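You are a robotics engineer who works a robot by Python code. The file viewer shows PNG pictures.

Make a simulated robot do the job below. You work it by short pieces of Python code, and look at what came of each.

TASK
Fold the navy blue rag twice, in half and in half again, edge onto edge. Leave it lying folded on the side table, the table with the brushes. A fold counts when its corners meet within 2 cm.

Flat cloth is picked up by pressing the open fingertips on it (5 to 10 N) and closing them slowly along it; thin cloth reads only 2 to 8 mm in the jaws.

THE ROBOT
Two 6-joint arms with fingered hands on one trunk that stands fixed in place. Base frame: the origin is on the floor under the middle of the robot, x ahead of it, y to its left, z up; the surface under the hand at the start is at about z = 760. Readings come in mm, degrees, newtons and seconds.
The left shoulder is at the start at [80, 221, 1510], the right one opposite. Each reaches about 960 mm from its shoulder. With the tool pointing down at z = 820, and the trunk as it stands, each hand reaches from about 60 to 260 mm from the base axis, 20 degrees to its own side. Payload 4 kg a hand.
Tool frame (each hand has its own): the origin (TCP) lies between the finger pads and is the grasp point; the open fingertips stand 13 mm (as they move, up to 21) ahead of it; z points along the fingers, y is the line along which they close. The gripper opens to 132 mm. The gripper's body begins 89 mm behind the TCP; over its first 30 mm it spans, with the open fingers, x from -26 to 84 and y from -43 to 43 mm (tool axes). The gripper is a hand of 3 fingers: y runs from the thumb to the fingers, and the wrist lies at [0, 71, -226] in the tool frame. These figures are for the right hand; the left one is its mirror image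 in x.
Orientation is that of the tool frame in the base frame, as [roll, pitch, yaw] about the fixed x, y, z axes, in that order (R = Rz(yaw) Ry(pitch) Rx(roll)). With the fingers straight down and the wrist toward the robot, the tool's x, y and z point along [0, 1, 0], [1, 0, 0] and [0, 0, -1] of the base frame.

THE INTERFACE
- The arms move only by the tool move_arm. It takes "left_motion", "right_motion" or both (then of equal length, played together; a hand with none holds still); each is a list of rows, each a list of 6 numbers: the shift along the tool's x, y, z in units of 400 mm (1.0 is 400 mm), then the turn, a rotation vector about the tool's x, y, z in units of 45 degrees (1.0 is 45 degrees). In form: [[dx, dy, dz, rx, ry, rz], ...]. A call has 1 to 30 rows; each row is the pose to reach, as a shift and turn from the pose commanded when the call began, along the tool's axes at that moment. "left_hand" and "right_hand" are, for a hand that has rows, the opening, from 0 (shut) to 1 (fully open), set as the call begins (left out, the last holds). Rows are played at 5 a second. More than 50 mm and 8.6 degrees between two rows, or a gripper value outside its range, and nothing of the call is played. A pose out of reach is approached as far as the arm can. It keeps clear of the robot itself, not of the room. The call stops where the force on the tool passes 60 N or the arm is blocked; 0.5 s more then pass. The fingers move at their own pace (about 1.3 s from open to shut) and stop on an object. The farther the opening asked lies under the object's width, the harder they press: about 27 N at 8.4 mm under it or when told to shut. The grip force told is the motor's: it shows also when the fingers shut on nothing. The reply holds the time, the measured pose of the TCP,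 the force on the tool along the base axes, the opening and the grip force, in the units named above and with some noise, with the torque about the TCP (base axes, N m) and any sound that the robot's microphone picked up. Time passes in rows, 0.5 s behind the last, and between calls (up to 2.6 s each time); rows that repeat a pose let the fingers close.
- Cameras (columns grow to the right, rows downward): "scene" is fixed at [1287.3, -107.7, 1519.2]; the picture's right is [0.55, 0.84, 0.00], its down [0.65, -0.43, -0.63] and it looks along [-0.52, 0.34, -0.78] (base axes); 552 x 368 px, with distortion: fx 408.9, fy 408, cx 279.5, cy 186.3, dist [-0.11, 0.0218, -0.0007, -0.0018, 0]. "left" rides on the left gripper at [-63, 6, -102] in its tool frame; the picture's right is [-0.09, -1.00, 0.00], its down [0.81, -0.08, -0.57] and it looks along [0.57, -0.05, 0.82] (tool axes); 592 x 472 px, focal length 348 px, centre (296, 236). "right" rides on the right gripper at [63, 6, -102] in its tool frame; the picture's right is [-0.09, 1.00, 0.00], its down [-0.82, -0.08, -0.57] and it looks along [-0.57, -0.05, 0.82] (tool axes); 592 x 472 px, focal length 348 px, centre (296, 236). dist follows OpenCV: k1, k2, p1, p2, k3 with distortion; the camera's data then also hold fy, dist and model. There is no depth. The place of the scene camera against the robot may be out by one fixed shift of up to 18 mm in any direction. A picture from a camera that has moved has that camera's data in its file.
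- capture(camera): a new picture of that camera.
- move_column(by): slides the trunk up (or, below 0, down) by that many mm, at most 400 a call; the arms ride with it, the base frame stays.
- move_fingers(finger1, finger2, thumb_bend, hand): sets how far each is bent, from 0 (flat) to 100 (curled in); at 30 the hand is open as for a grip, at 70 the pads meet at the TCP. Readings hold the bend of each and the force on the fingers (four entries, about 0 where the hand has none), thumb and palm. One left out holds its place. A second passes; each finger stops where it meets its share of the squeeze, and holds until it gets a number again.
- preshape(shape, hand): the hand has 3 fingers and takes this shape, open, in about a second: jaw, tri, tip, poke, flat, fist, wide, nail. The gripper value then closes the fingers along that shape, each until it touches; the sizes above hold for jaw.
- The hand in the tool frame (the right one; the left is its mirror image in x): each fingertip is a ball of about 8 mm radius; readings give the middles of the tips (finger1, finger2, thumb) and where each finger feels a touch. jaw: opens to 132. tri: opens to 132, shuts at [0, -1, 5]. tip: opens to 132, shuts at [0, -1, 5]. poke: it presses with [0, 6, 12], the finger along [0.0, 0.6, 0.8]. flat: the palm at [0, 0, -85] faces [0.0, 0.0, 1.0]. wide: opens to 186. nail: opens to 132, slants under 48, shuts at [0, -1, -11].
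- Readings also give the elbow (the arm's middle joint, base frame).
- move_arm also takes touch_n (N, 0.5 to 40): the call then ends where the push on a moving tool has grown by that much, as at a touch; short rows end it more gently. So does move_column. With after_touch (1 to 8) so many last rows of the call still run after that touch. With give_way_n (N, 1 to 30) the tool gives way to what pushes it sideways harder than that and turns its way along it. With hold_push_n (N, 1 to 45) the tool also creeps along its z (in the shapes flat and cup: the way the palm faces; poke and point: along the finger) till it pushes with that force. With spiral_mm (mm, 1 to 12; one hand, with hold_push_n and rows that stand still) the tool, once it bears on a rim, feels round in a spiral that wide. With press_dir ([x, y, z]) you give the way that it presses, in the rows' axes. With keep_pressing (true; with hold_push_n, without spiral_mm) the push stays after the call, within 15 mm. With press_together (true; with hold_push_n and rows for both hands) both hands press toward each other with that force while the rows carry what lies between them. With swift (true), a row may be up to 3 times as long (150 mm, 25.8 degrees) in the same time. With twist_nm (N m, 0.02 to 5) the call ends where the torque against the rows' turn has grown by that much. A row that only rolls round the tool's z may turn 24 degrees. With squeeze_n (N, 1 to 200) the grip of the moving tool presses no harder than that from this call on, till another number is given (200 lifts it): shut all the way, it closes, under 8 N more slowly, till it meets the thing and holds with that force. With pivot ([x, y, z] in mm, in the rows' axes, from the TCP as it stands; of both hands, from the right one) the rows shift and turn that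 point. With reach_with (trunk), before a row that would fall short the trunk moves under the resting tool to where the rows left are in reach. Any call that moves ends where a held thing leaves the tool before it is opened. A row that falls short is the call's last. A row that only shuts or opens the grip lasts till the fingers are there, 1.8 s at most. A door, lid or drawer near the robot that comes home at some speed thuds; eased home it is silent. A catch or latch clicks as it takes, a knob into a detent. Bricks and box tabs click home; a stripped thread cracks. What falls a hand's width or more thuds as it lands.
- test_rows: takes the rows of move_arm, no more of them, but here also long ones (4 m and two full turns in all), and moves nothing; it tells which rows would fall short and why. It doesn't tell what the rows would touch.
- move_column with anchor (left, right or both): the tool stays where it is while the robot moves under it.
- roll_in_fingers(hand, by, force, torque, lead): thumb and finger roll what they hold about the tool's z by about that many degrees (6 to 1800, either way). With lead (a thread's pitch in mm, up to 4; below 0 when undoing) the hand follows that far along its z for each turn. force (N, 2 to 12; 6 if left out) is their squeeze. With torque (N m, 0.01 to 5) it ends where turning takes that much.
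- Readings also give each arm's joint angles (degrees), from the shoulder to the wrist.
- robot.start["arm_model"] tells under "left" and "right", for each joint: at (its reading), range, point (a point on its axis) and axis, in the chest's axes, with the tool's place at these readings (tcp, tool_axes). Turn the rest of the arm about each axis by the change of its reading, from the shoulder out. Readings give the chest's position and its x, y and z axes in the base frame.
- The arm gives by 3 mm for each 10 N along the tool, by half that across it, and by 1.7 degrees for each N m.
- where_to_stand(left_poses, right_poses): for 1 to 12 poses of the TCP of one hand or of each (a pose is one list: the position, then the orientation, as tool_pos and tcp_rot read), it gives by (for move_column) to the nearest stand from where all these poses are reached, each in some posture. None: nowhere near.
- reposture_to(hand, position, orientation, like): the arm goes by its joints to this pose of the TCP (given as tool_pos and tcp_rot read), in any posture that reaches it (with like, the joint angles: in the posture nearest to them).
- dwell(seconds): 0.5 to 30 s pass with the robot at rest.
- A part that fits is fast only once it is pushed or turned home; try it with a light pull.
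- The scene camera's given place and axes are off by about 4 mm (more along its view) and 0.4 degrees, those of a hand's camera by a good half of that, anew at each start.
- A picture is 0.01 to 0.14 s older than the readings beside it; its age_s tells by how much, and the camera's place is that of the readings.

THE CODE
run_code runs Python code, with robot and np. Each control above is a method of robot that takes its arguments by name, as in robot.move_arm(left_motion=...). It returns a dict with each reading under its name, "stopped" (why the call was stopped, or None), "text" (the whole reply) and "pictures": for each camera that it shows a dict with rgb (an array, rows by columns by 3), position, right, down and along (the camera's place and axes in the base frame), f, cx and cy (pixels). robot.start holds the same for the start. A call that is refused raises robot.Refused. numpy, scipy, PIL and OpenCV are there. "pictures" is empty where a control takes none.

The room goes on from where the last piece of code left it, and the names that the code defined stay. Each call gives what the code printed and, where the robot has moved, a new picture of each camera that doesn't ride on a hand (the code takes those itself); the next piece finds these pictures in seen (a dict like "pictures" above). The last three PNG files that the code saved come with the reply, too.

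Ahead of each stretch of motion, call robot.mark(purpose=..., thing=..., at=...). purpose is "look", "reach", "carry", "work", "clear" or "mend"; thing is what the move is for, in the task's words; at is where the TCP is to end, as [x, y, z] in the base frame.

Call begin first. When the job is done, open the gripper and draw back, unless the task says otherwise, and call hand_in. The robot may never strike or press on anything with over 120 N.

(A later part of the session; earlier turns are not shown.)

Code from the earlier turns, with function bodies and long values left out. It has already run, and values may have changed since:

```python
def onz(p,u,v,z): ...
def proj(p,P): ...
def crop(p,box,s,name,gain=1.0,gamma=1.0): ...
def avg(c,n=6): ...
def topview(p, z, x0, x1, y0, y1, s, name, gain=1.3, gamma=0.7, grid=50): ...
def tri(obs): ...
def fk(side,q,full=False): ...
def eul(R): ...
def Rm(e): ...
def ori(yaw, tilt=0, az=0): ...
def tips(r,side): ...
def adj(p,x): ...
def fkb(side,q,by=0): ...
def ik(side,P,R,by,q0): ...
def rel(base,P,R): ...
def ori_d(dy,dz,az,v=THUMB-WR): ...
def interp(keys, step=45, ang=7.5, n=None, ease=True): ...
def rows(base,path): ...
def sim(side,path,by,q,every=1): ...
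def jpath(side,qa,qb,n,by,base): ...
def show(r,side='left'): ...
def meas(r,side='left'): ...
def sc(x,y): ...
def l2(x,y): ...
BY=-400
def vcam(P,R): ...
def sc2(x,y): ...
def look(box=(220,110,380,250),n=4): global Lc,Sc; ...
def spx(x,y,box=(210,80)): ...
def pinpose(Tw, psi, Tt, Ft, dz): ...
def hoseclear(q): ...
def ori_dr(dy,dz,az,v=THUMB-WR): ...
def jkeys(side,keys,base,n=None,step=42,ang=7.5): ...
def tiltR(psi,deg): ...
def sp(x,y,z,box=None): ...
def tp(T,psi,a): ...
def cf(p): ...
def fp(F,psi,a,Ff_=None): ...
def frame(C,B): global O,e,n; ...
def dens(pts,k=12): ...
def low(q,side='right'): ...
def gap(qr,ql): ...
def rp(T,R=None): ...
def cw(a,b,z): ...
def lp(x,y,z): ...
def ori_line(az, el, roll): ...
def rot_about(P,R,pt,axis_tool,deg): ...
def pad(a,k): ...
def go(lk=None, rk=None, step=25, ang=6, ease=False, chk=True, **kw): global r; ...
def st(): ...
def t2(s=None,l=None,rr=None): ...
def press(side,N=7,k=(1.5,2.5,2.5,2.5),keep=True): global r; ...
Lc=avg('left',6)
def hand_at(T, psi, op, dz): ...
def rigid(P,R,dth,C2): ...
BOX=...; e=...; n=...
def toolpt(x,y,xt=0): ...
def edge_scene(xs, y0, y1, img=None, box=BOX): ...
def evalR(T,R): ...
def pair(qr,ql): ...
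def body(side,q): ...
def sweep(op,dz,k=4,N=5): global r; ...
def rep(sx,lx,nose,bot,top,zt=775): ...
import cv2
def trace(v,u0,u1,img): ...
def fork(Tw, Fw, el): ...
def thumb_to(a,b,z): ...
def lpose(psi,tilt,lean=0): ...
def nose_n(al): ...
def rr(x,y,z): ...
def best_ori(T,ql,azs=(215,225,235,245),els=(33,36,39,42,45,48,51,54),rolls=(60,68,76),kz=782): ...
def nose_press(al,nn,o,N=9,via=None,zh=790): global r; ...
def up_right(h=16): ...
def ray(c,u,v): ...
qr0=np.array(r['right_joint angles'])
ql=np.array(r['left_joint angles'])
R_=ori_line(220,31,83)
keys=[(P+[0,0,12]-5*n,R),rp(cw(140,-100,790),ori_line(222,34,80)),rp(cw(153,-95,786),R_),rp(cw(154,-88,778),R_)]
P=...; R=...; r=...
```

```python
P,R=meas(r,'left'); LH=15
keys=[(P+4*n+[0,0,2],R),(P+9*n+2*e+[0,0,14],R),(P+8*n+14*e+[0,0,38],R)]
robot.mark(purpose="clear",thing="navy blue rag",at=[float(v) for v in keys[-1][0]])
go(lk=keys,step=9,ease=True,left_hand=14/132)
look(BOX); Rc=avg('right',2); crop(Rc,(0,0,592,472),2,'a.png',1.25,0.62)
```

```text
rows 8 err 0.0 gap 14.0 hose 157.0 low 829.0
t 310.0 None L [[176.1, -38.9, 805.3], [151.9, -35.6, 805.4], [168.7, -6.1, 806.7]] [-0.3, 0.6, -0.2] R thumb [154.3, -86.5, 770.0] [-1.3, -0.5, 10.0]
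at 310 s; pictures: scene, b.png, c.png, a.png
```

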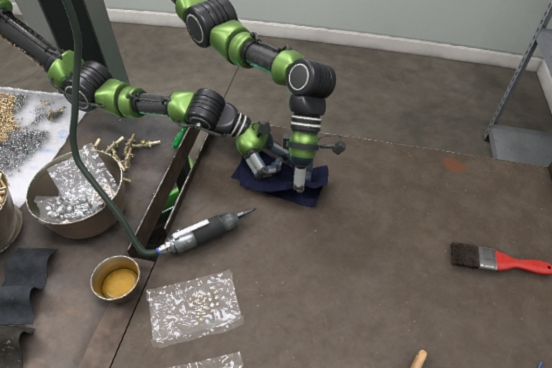

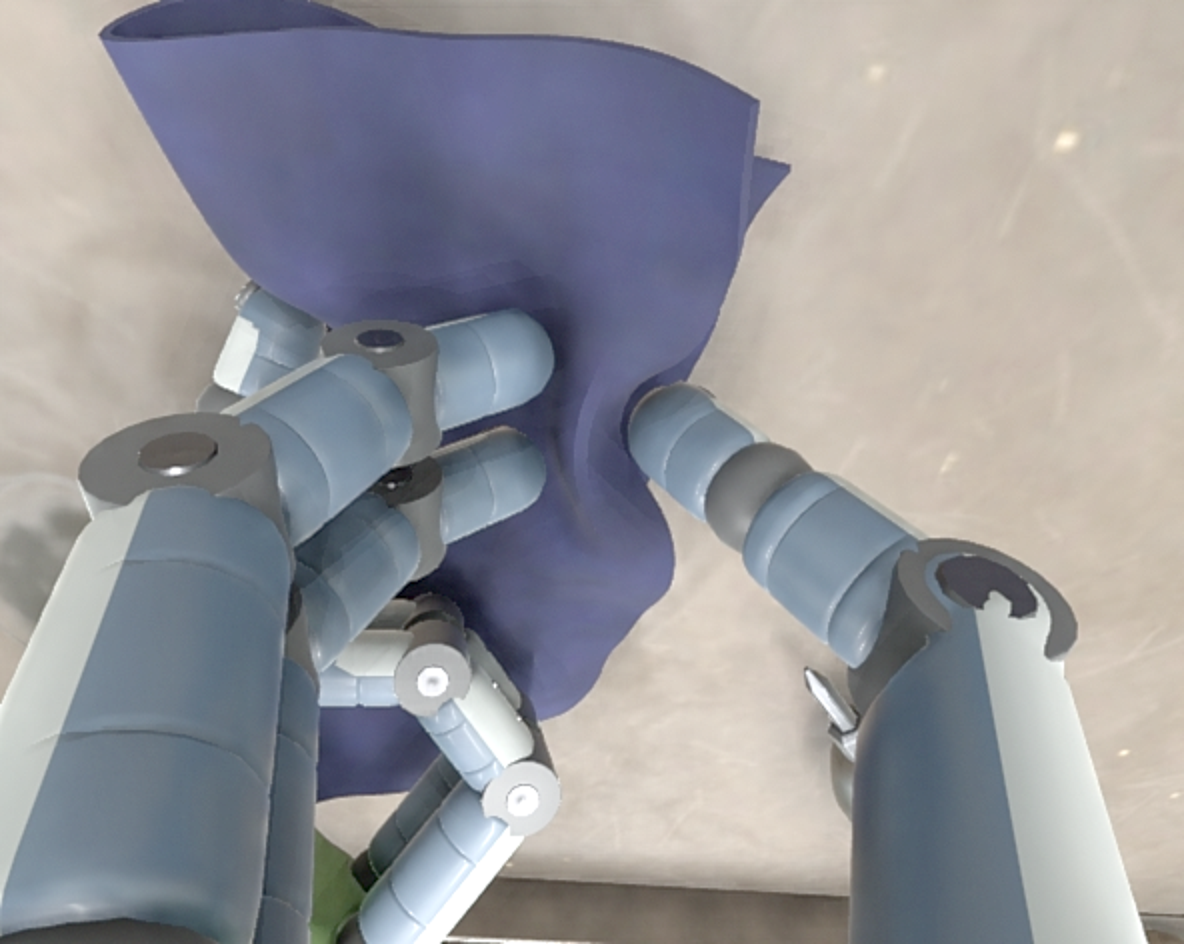

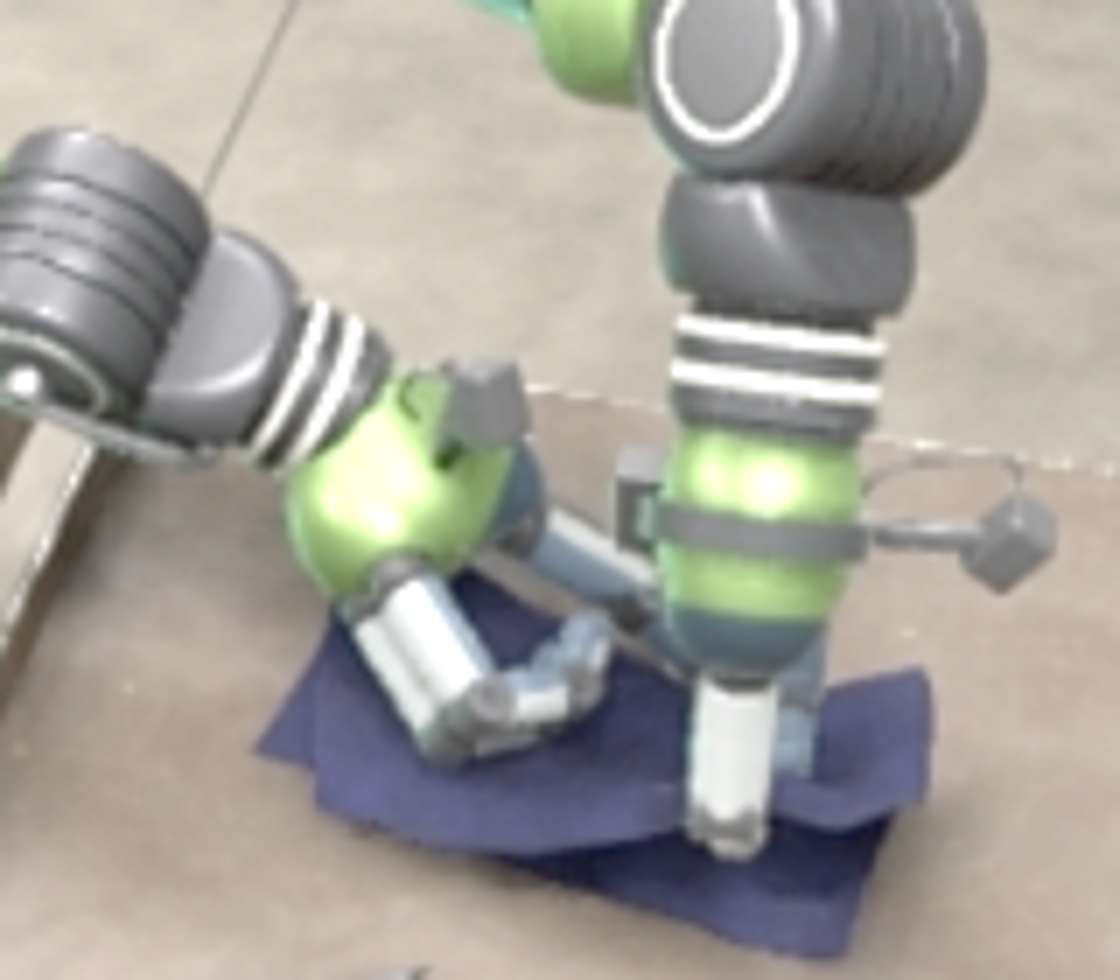

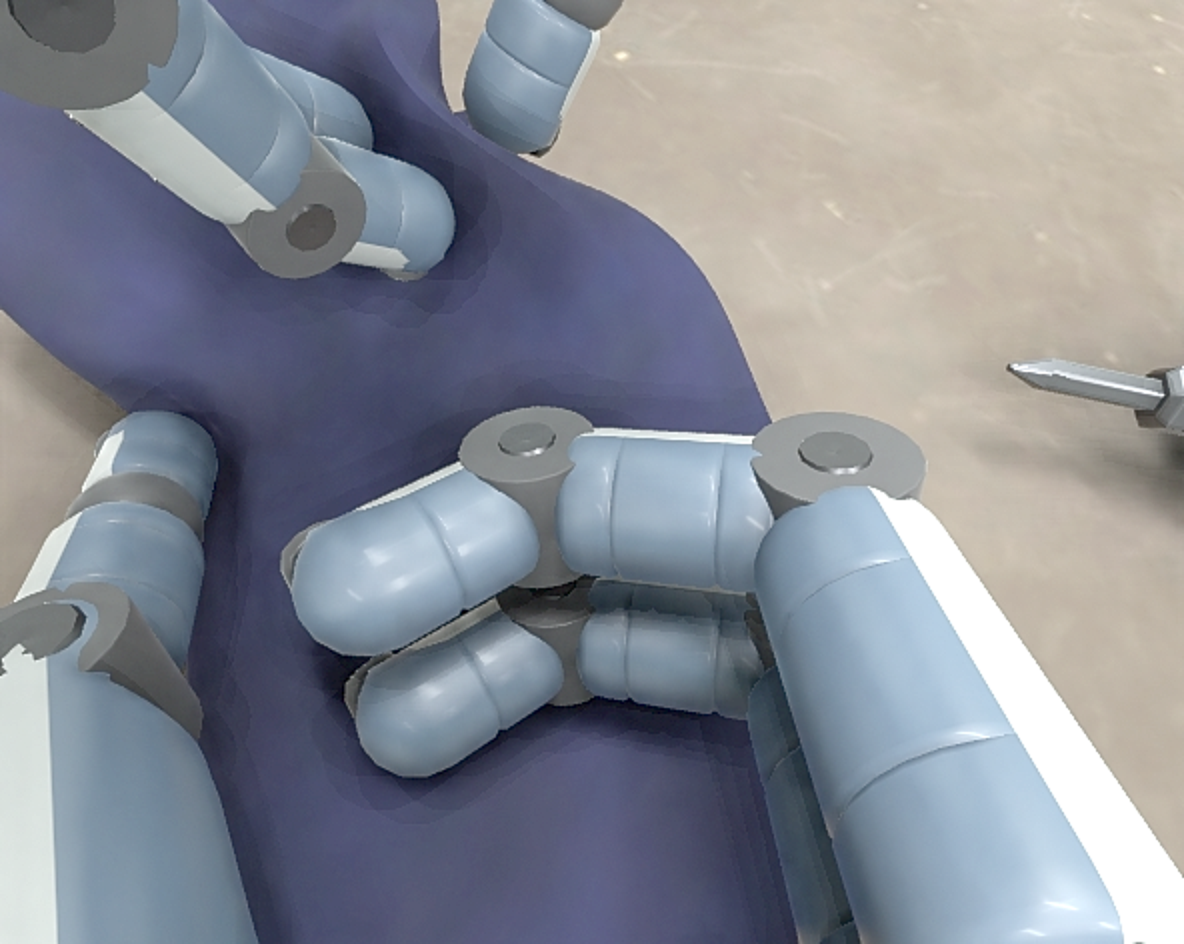

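```python
print('A',t2((925,800),(757,103)),'NL',t2((921,672),(104,38)),'B',t2((843,955),(790,168)),lp(790,168,764))
for p in [(150,130),(200,220),(255,285)]: print('nose',[lp(*p,z).tolist() for z in (775,785,795)])
for z in (765,775,785,795): print(z,'C',cf(sp(253,750,z)),'D',cf(sp(318,803,z)))
```

```text
A ([192.9, -66.5, 467.1], 194.7) NL ([227.5, -12.8, 921.6], 23.8) B ([174.0, -13.0, 499.5], 147.2) [207.7   8.6 764. ]
nose [[188.9, -108.8, 775.0], [191.8, -103.6, 785.0], [194.6, -98.3, 795.0]]
nose [[174.6, -101.4, 775.0], [178.4, -96.7, 785.0], [182.3, -92.0, 795.0]]
nose [[163.7, -91.7, 775.0], [168.3, -87.7, 785.0], [173.0, -83.7, 795.0]]
765 C [ -5.6 -19.4 765. ] D [ 24.4  -4.6 765. ]
775 C [ -1.5 -11.8 775. ] D [ 28.1   2.8 775. ]
785 C [  2.6  -4.2 785. ] D [ 31.8  10.2 785. ]
795 C [  6.7   3.4 795. ] D [ 35.5  17.6 795. ]
at 310 s; pictures: none, as the robot has not moved
```

```python
def ray(p,u,v):
    fx=p['f']; fy=p.get('fy',fx)
    if 'dist' in p:
        K=np.array([[fx,0,p['cx']],[0,fy,p['cy']],[0,0,1.]])
        x,y=cv2.undistortPoints(np.array([[[u,v]]],float),K,np.array(p['dist']))[0,0]
    else: x,y=(u-p['cx'])/fx,(v-p['cy'])/fy
    d=x*np.array(p['right'])+y*np.array(p['down'])+np.array(p['along'])
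    return np.array(p['position']),d/np.linalg.norm(d)
print('A',t2((925,800),(757,103)),'NL',t2((921,672),(104,38)),'B',t2((843,955),(790,168)),lp(790,168,764))
for z in (765,775,785,795): print(z,'C',cf(sp(253,750,z)),'D',cf(sp(318,803,z)))
crop(Lc,(30,0,430,120),3,'a.png',1.5,0.7)
```

```text
A ([224.3, -17.6, 830.4], 2.5) NL ([206.1, -105.0, 791.4], 1.1) B ([210.1, 5.9, 772.6], 1.1) [207.7   8.6 764. ]
765 C [ -5.8 -19.4 765. ] D [ 24.3  -4.6 765. ]
775 C [ -1.7 -11.8 775. ] D [ 28.1   2.8 775. ]
785 C [  2.4  -4.2 785. ] D [ 31.8  10.2 785. ]
795 C [  6.6   3.4 795. ] D [ 35.5  17.6 795. ]
at 310 s; pictures: a.png
```

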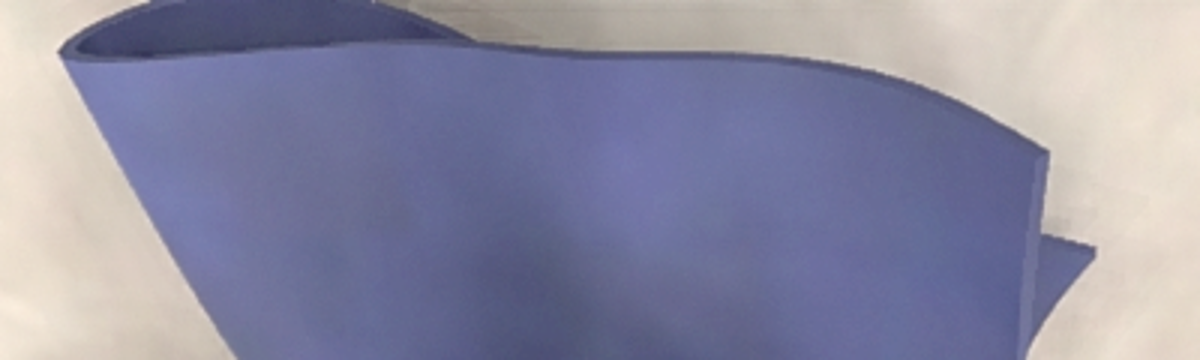

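```python
PSI=132
lk=[hand_at(cw(182,-18,828),PSI,14,0),hand_at(cw(193,-28,822),PSI,14,0),hand_at(cw(191,-18,798),PSI,14,-1),hand_at(cw(189,-10,781),PSI,14,-1)]
robot.mark(purpose="work",thing="navy blue rag",at=[float(v) for v in lk[-1][0]])
go(lk=lk,step=12,ease=True)
look(BOX); Rc=avg('right',2); crop(Rc,(0,0,592,472),2,'a.png',1.25,0.62)
```

```text
rows 10 err 15.8 gap 17.0 hose 157.0 low 828.0
NOT RUN [[0.00e+00 3.20e+01 1.57e+02 8.28e+02]
 [1.00e-01 3.80e+01 1.57e+02 8.28e+02]
 [4.60e+00 4.00e+01 1.57e+02 8.28e+02]
 [8.40e+00 3.70e+01 1.57e+02 8.28e+02]
 [1.11e+01 3.30e+01 1.57e+02 8.28e+02]
 [1.16e+01 2.70e+01 1.57e+02 8.28e+02]
 [1.22e+01 2.10e+01 1.57e+02 8.28e+02]
 [1.36e+01 1.80e+01 1.57e+02 8.28e+02]
 [1.51e+01 1.70e+01 1.57e+02 8.28e+02]
 [1.58e+01 1.70e+01 1.57e+02 8.28e+02]]
at 310 s; pictures: b.png, c.png, a.png
```

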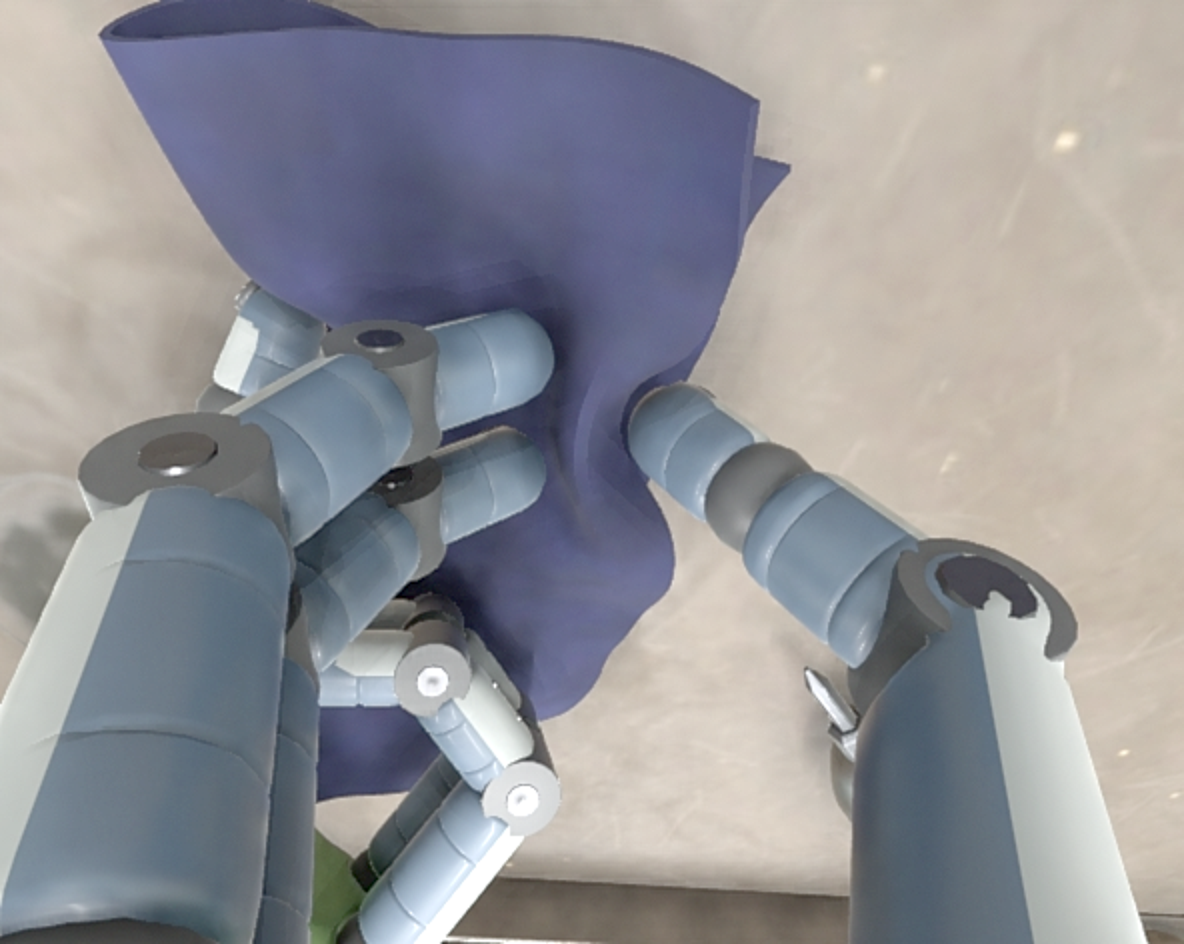

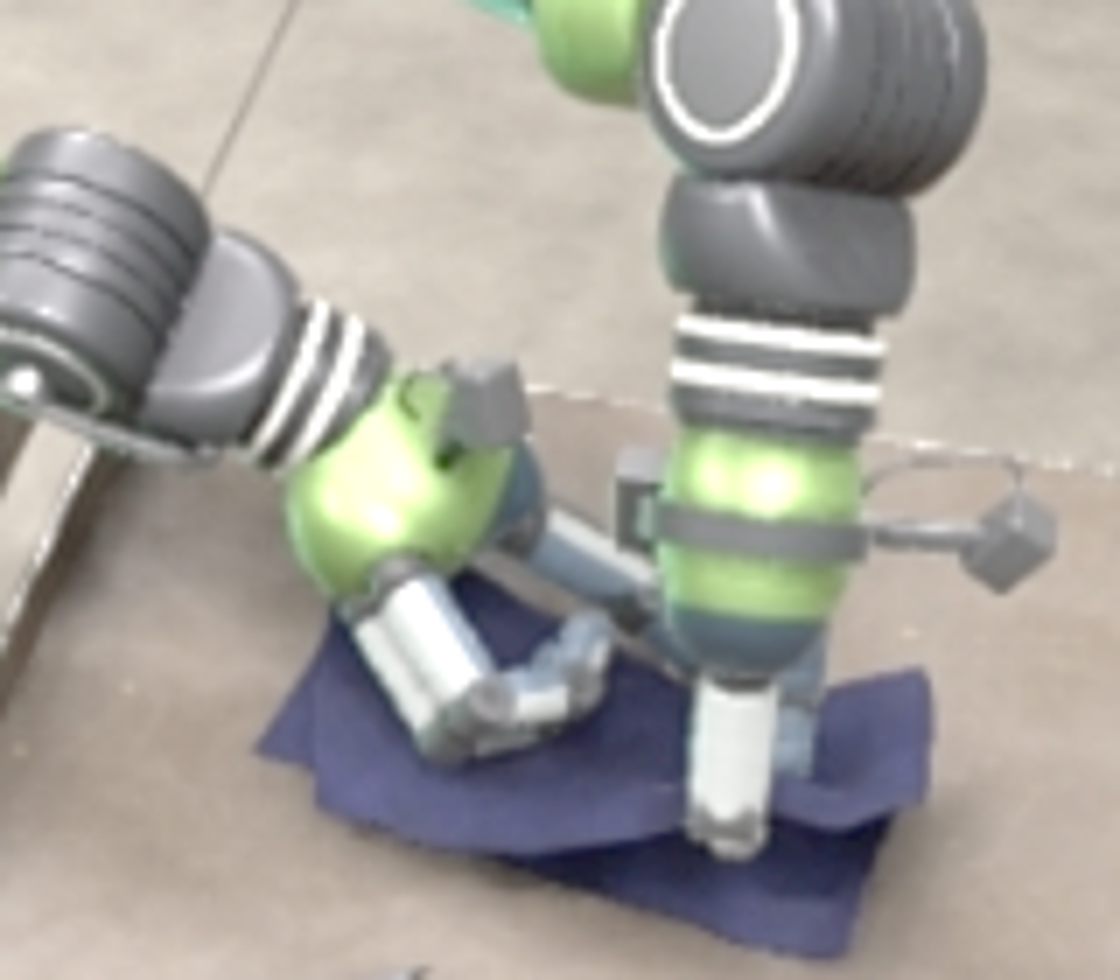

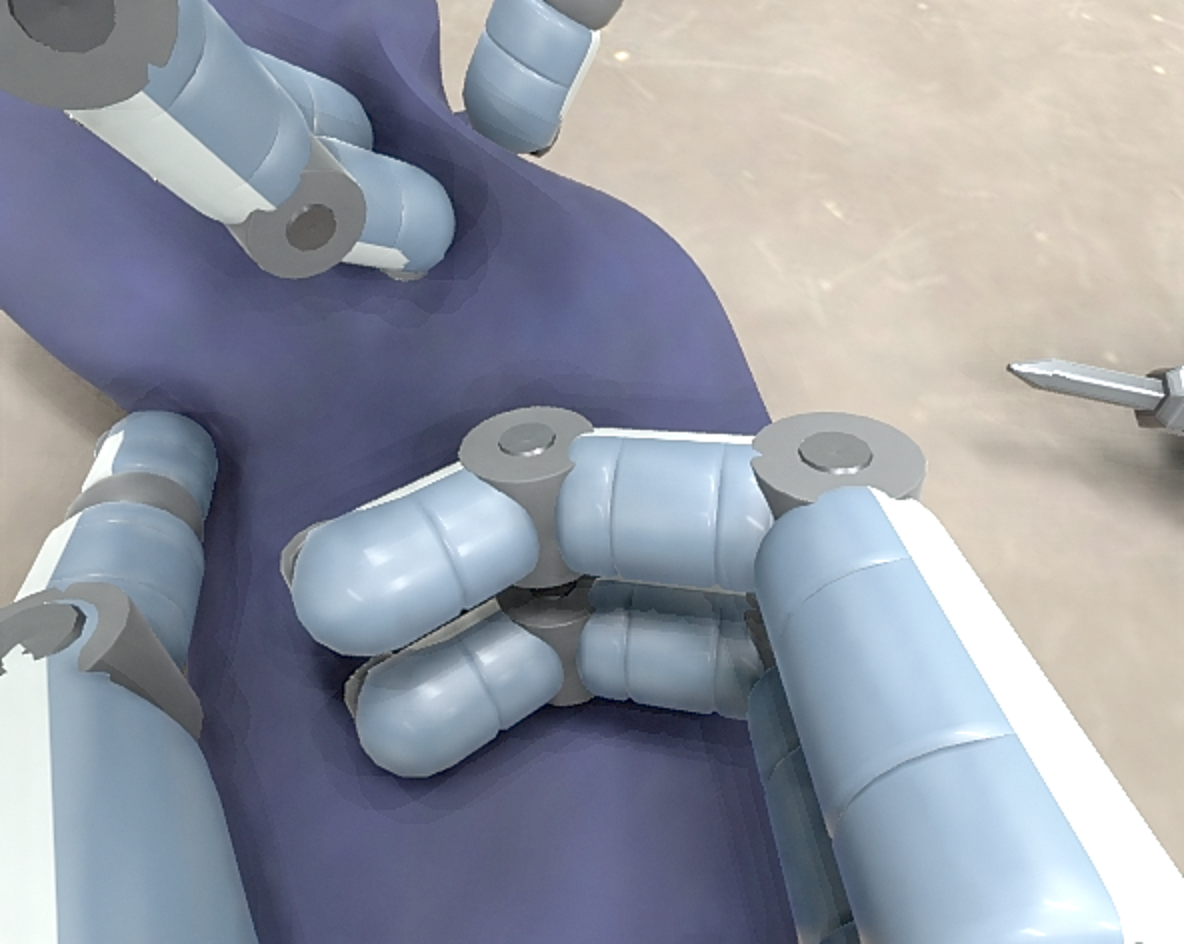

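```python
P,R=meas(r,'right')
keys=[(P+[0,0,8]-6*n-4*e,R),rp(cw(125,-108,800),ori_line(224,36,78)),rp(cw(85,-112,835),ori_line(232,44,72))]
robot.mark(purpose="clear",thing="navy blue rag",at=[float(v) for v in keys[-1][0]])
go(rk=keys,step=16,ease=True)
look(BOX); Rc=avg('right',2); crop(Rc,(0,0,592,472),2,'a.png',1.25,0.62)
```

```text
rows 9 err 0.0 gap 24.0 hose 119.0 low 823.0
stopped in row 6 (right hand): the held thing left the tool; the commanded pose is now the measured one
t 313.9 None L [[177.9, -37.1, 805.1], [153.7, -33.9, 805.3], [170.5, -4.3, 806.4]] [0.3, -0.3, -0.1] R thumb [84.9, -113.6, 835.3] [1.0, 0.3, 0.5]
at 314 s; pictures: scene, b.png, c.png, a.png
```

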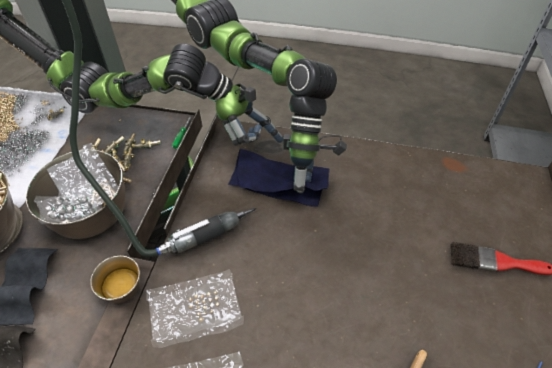

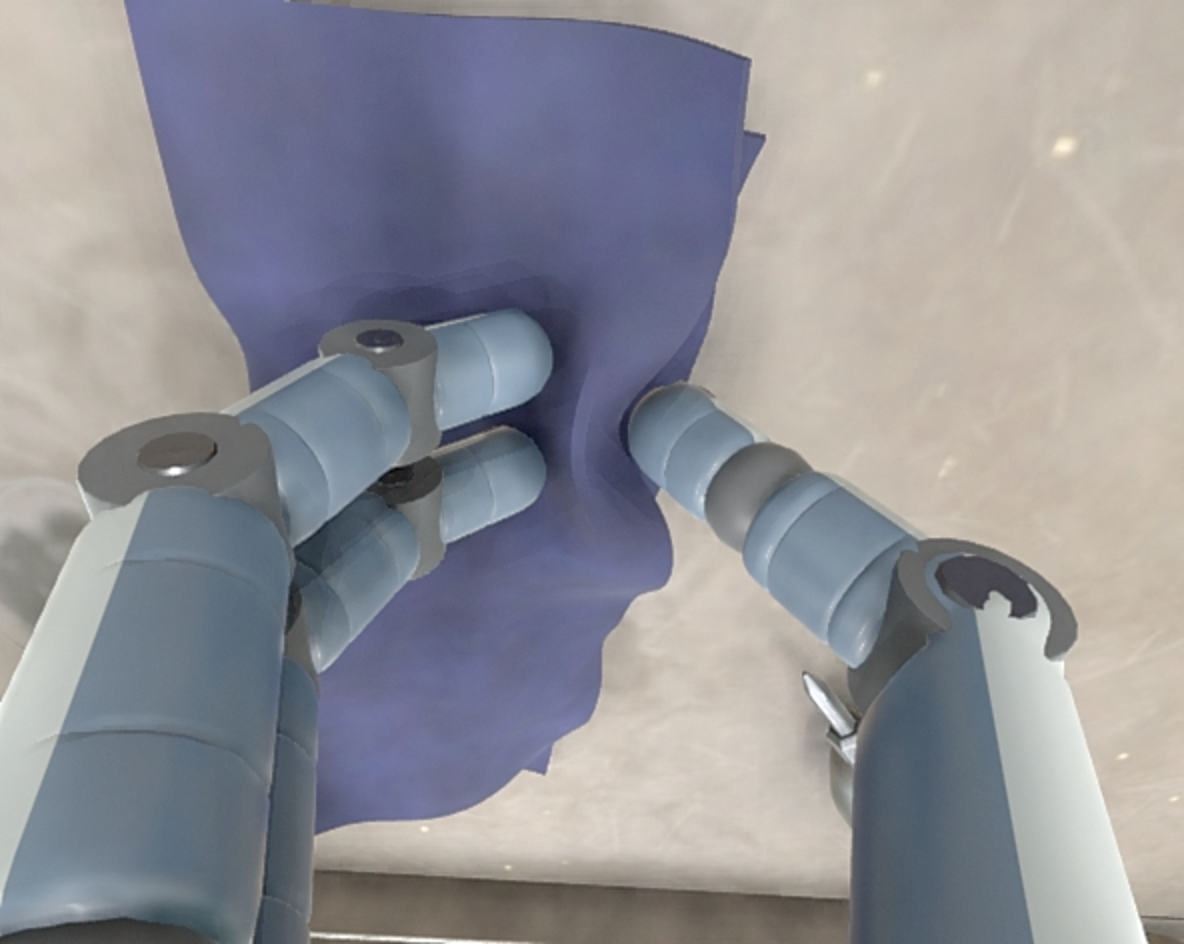

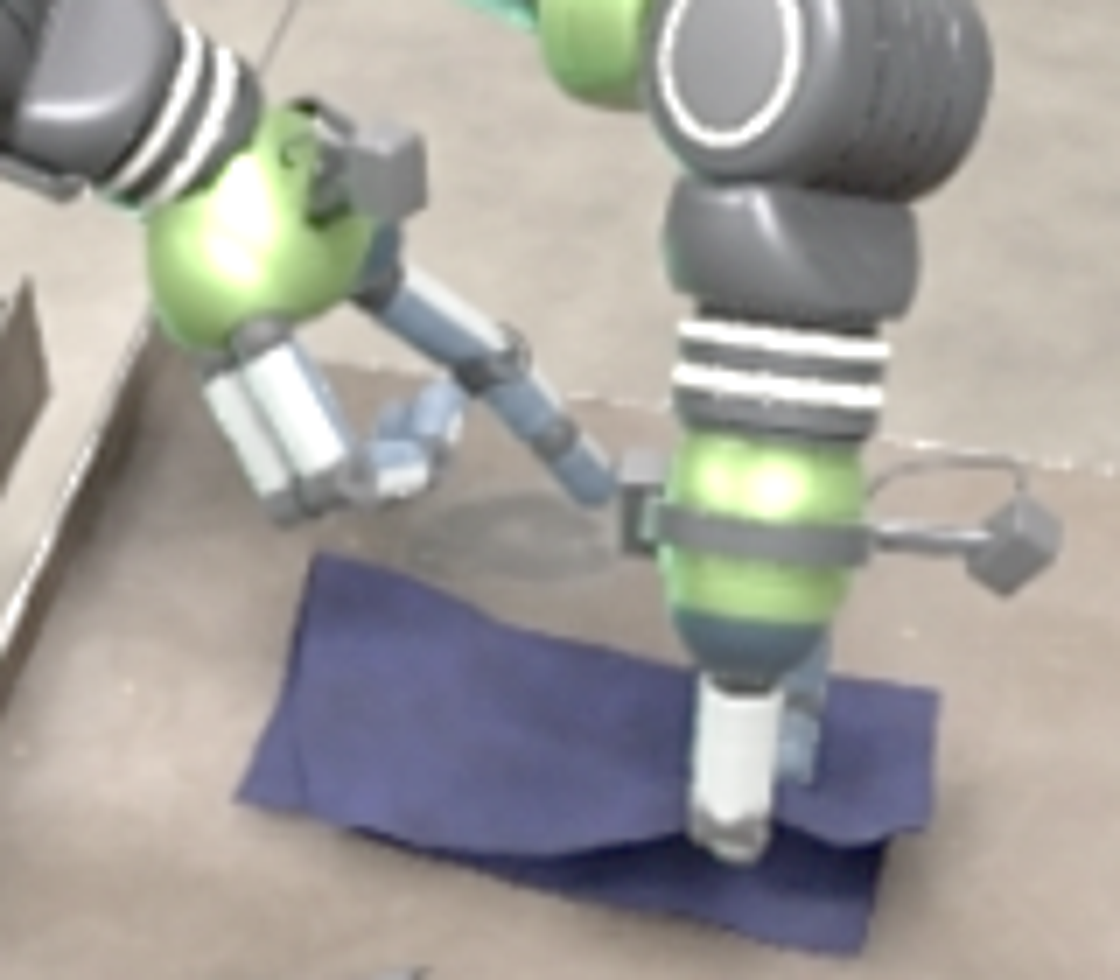

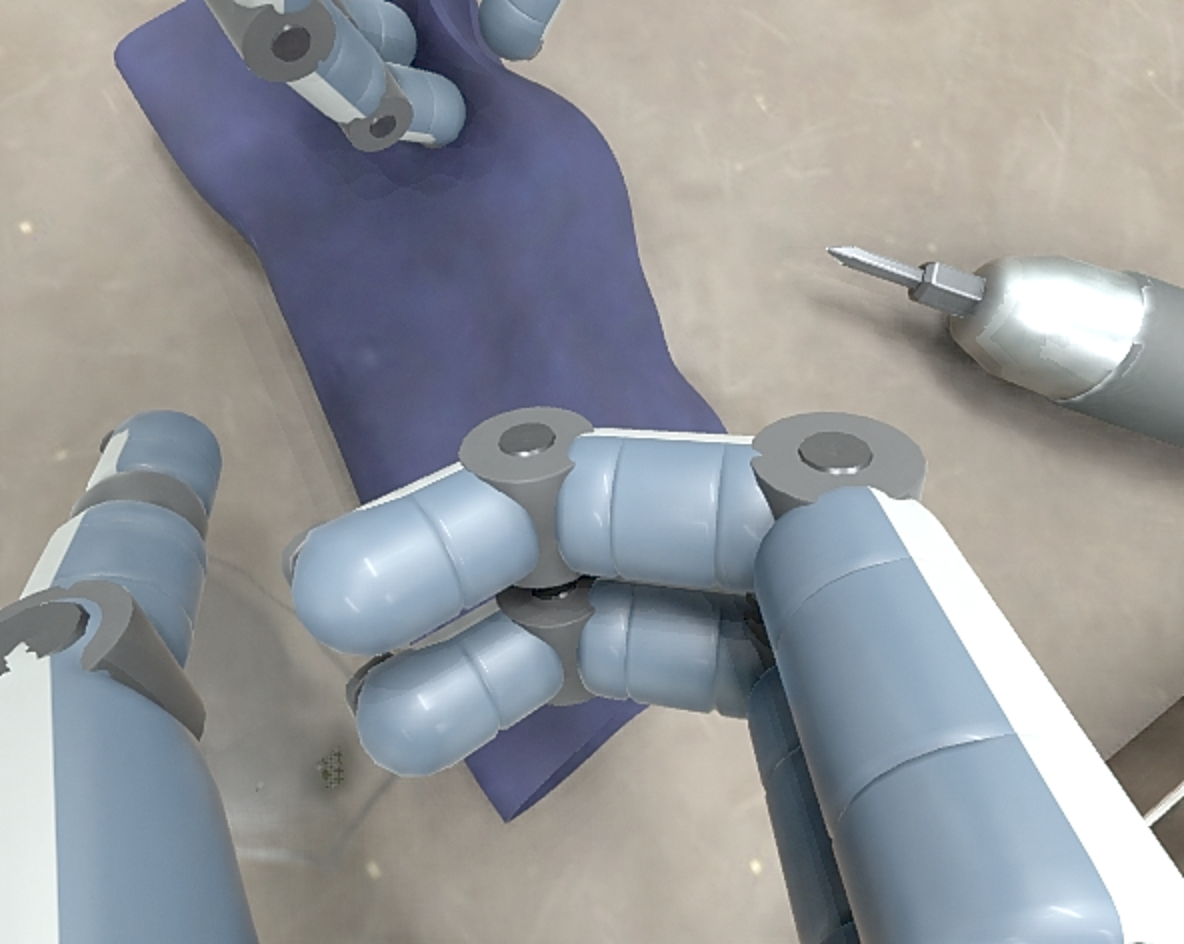

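```python
P,R=meas(r,'left'); LH=15
keys=[(P-12*e+[0,0,-12],R),(P-20*e+1*n+[0,0,-23],R)]
robot.mark(purpose="work",thing="navy blue rag",at=[float(v) for v in keys[-1][0]])
go(lk=keys,step=9,ease=True)
look(BOX); Rc=avg('right',2); crop(Rc,(0,0,592,472),2,'a.png',1.25,0.62)
```

```text
rows 6 err 0.0 gap 1.0 hose 120.0 low 828.0
NOT RUN [[  0.  22. 120. 828.]
 [  0.  17. 120. 828.]
 [  0.  11. 120. 828.]
 [  0.   6. 120. 828.]
 [  0.   2. 120. 828.]
 [  0.   1. 120. 828.]]
at 314 s; pictures: b.png, c.png, a.png
```

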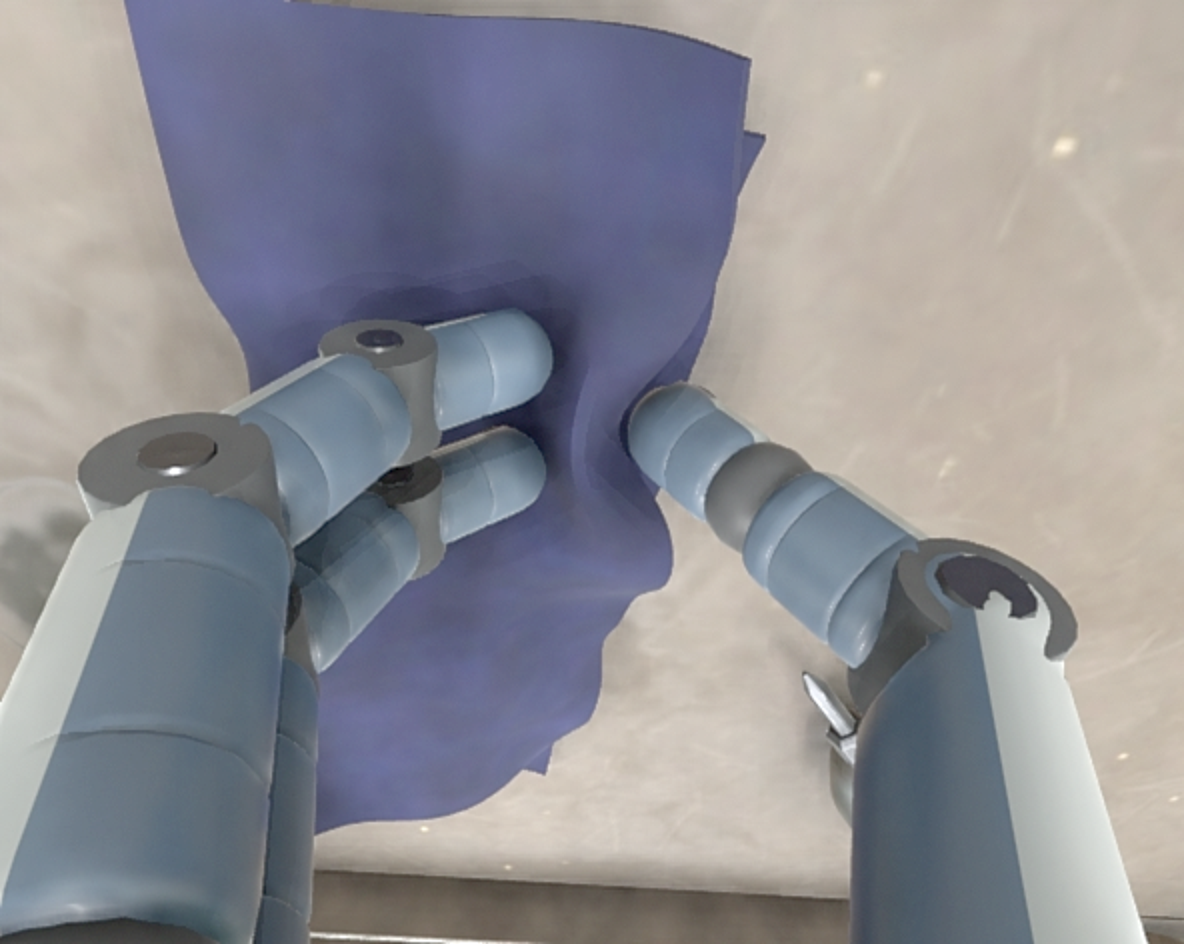

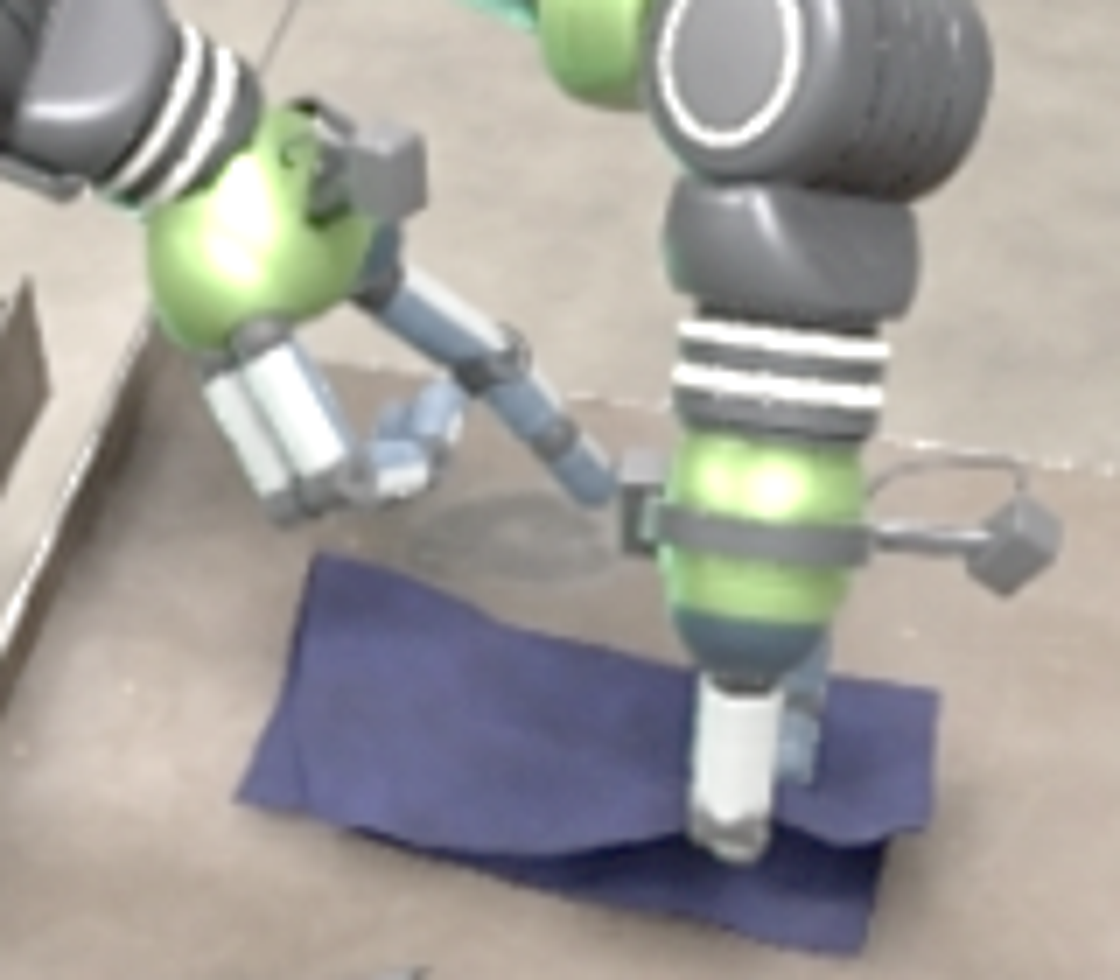

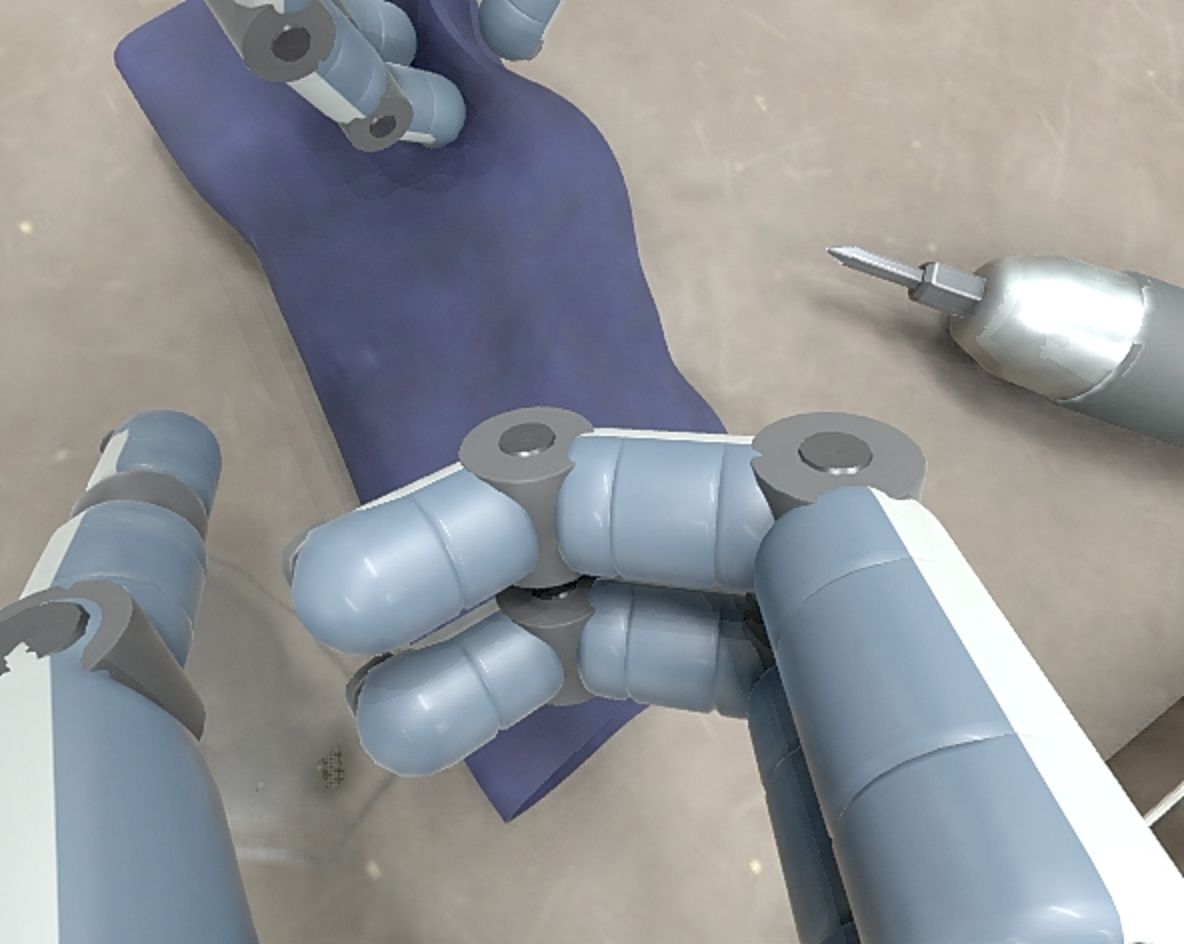

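```python
def look3(box=(0,0,592,472),k=2):
    global Rc
    look(BOX); Rc=avg('right',2); crop(Rc,box,k,'a.png',1.25,0.62)
rk=[rp(cw(62,-75,835),ori_line(230,45,74)),rp(cw(55,-50,828),ori_line(226,46,76))]
if go(lk=keys,rk=rk,step=14,ease=True): look3()
```

```text
rows 8 err 0.0 gap 26.0 hose 84.0 low 814.0
t 316.0 None L [[156.0, -38.5, 781.8], [131.8, -35.2, 782.0], [148.6, -5.7, 783.1]] [-0.6, -0.2, -0.6] R thumb [55.0, -50.4, 828.1] [-0.5, 0.0, 0.1]
at 316 s; pictures: scene, b.png, c.png, a.png
```

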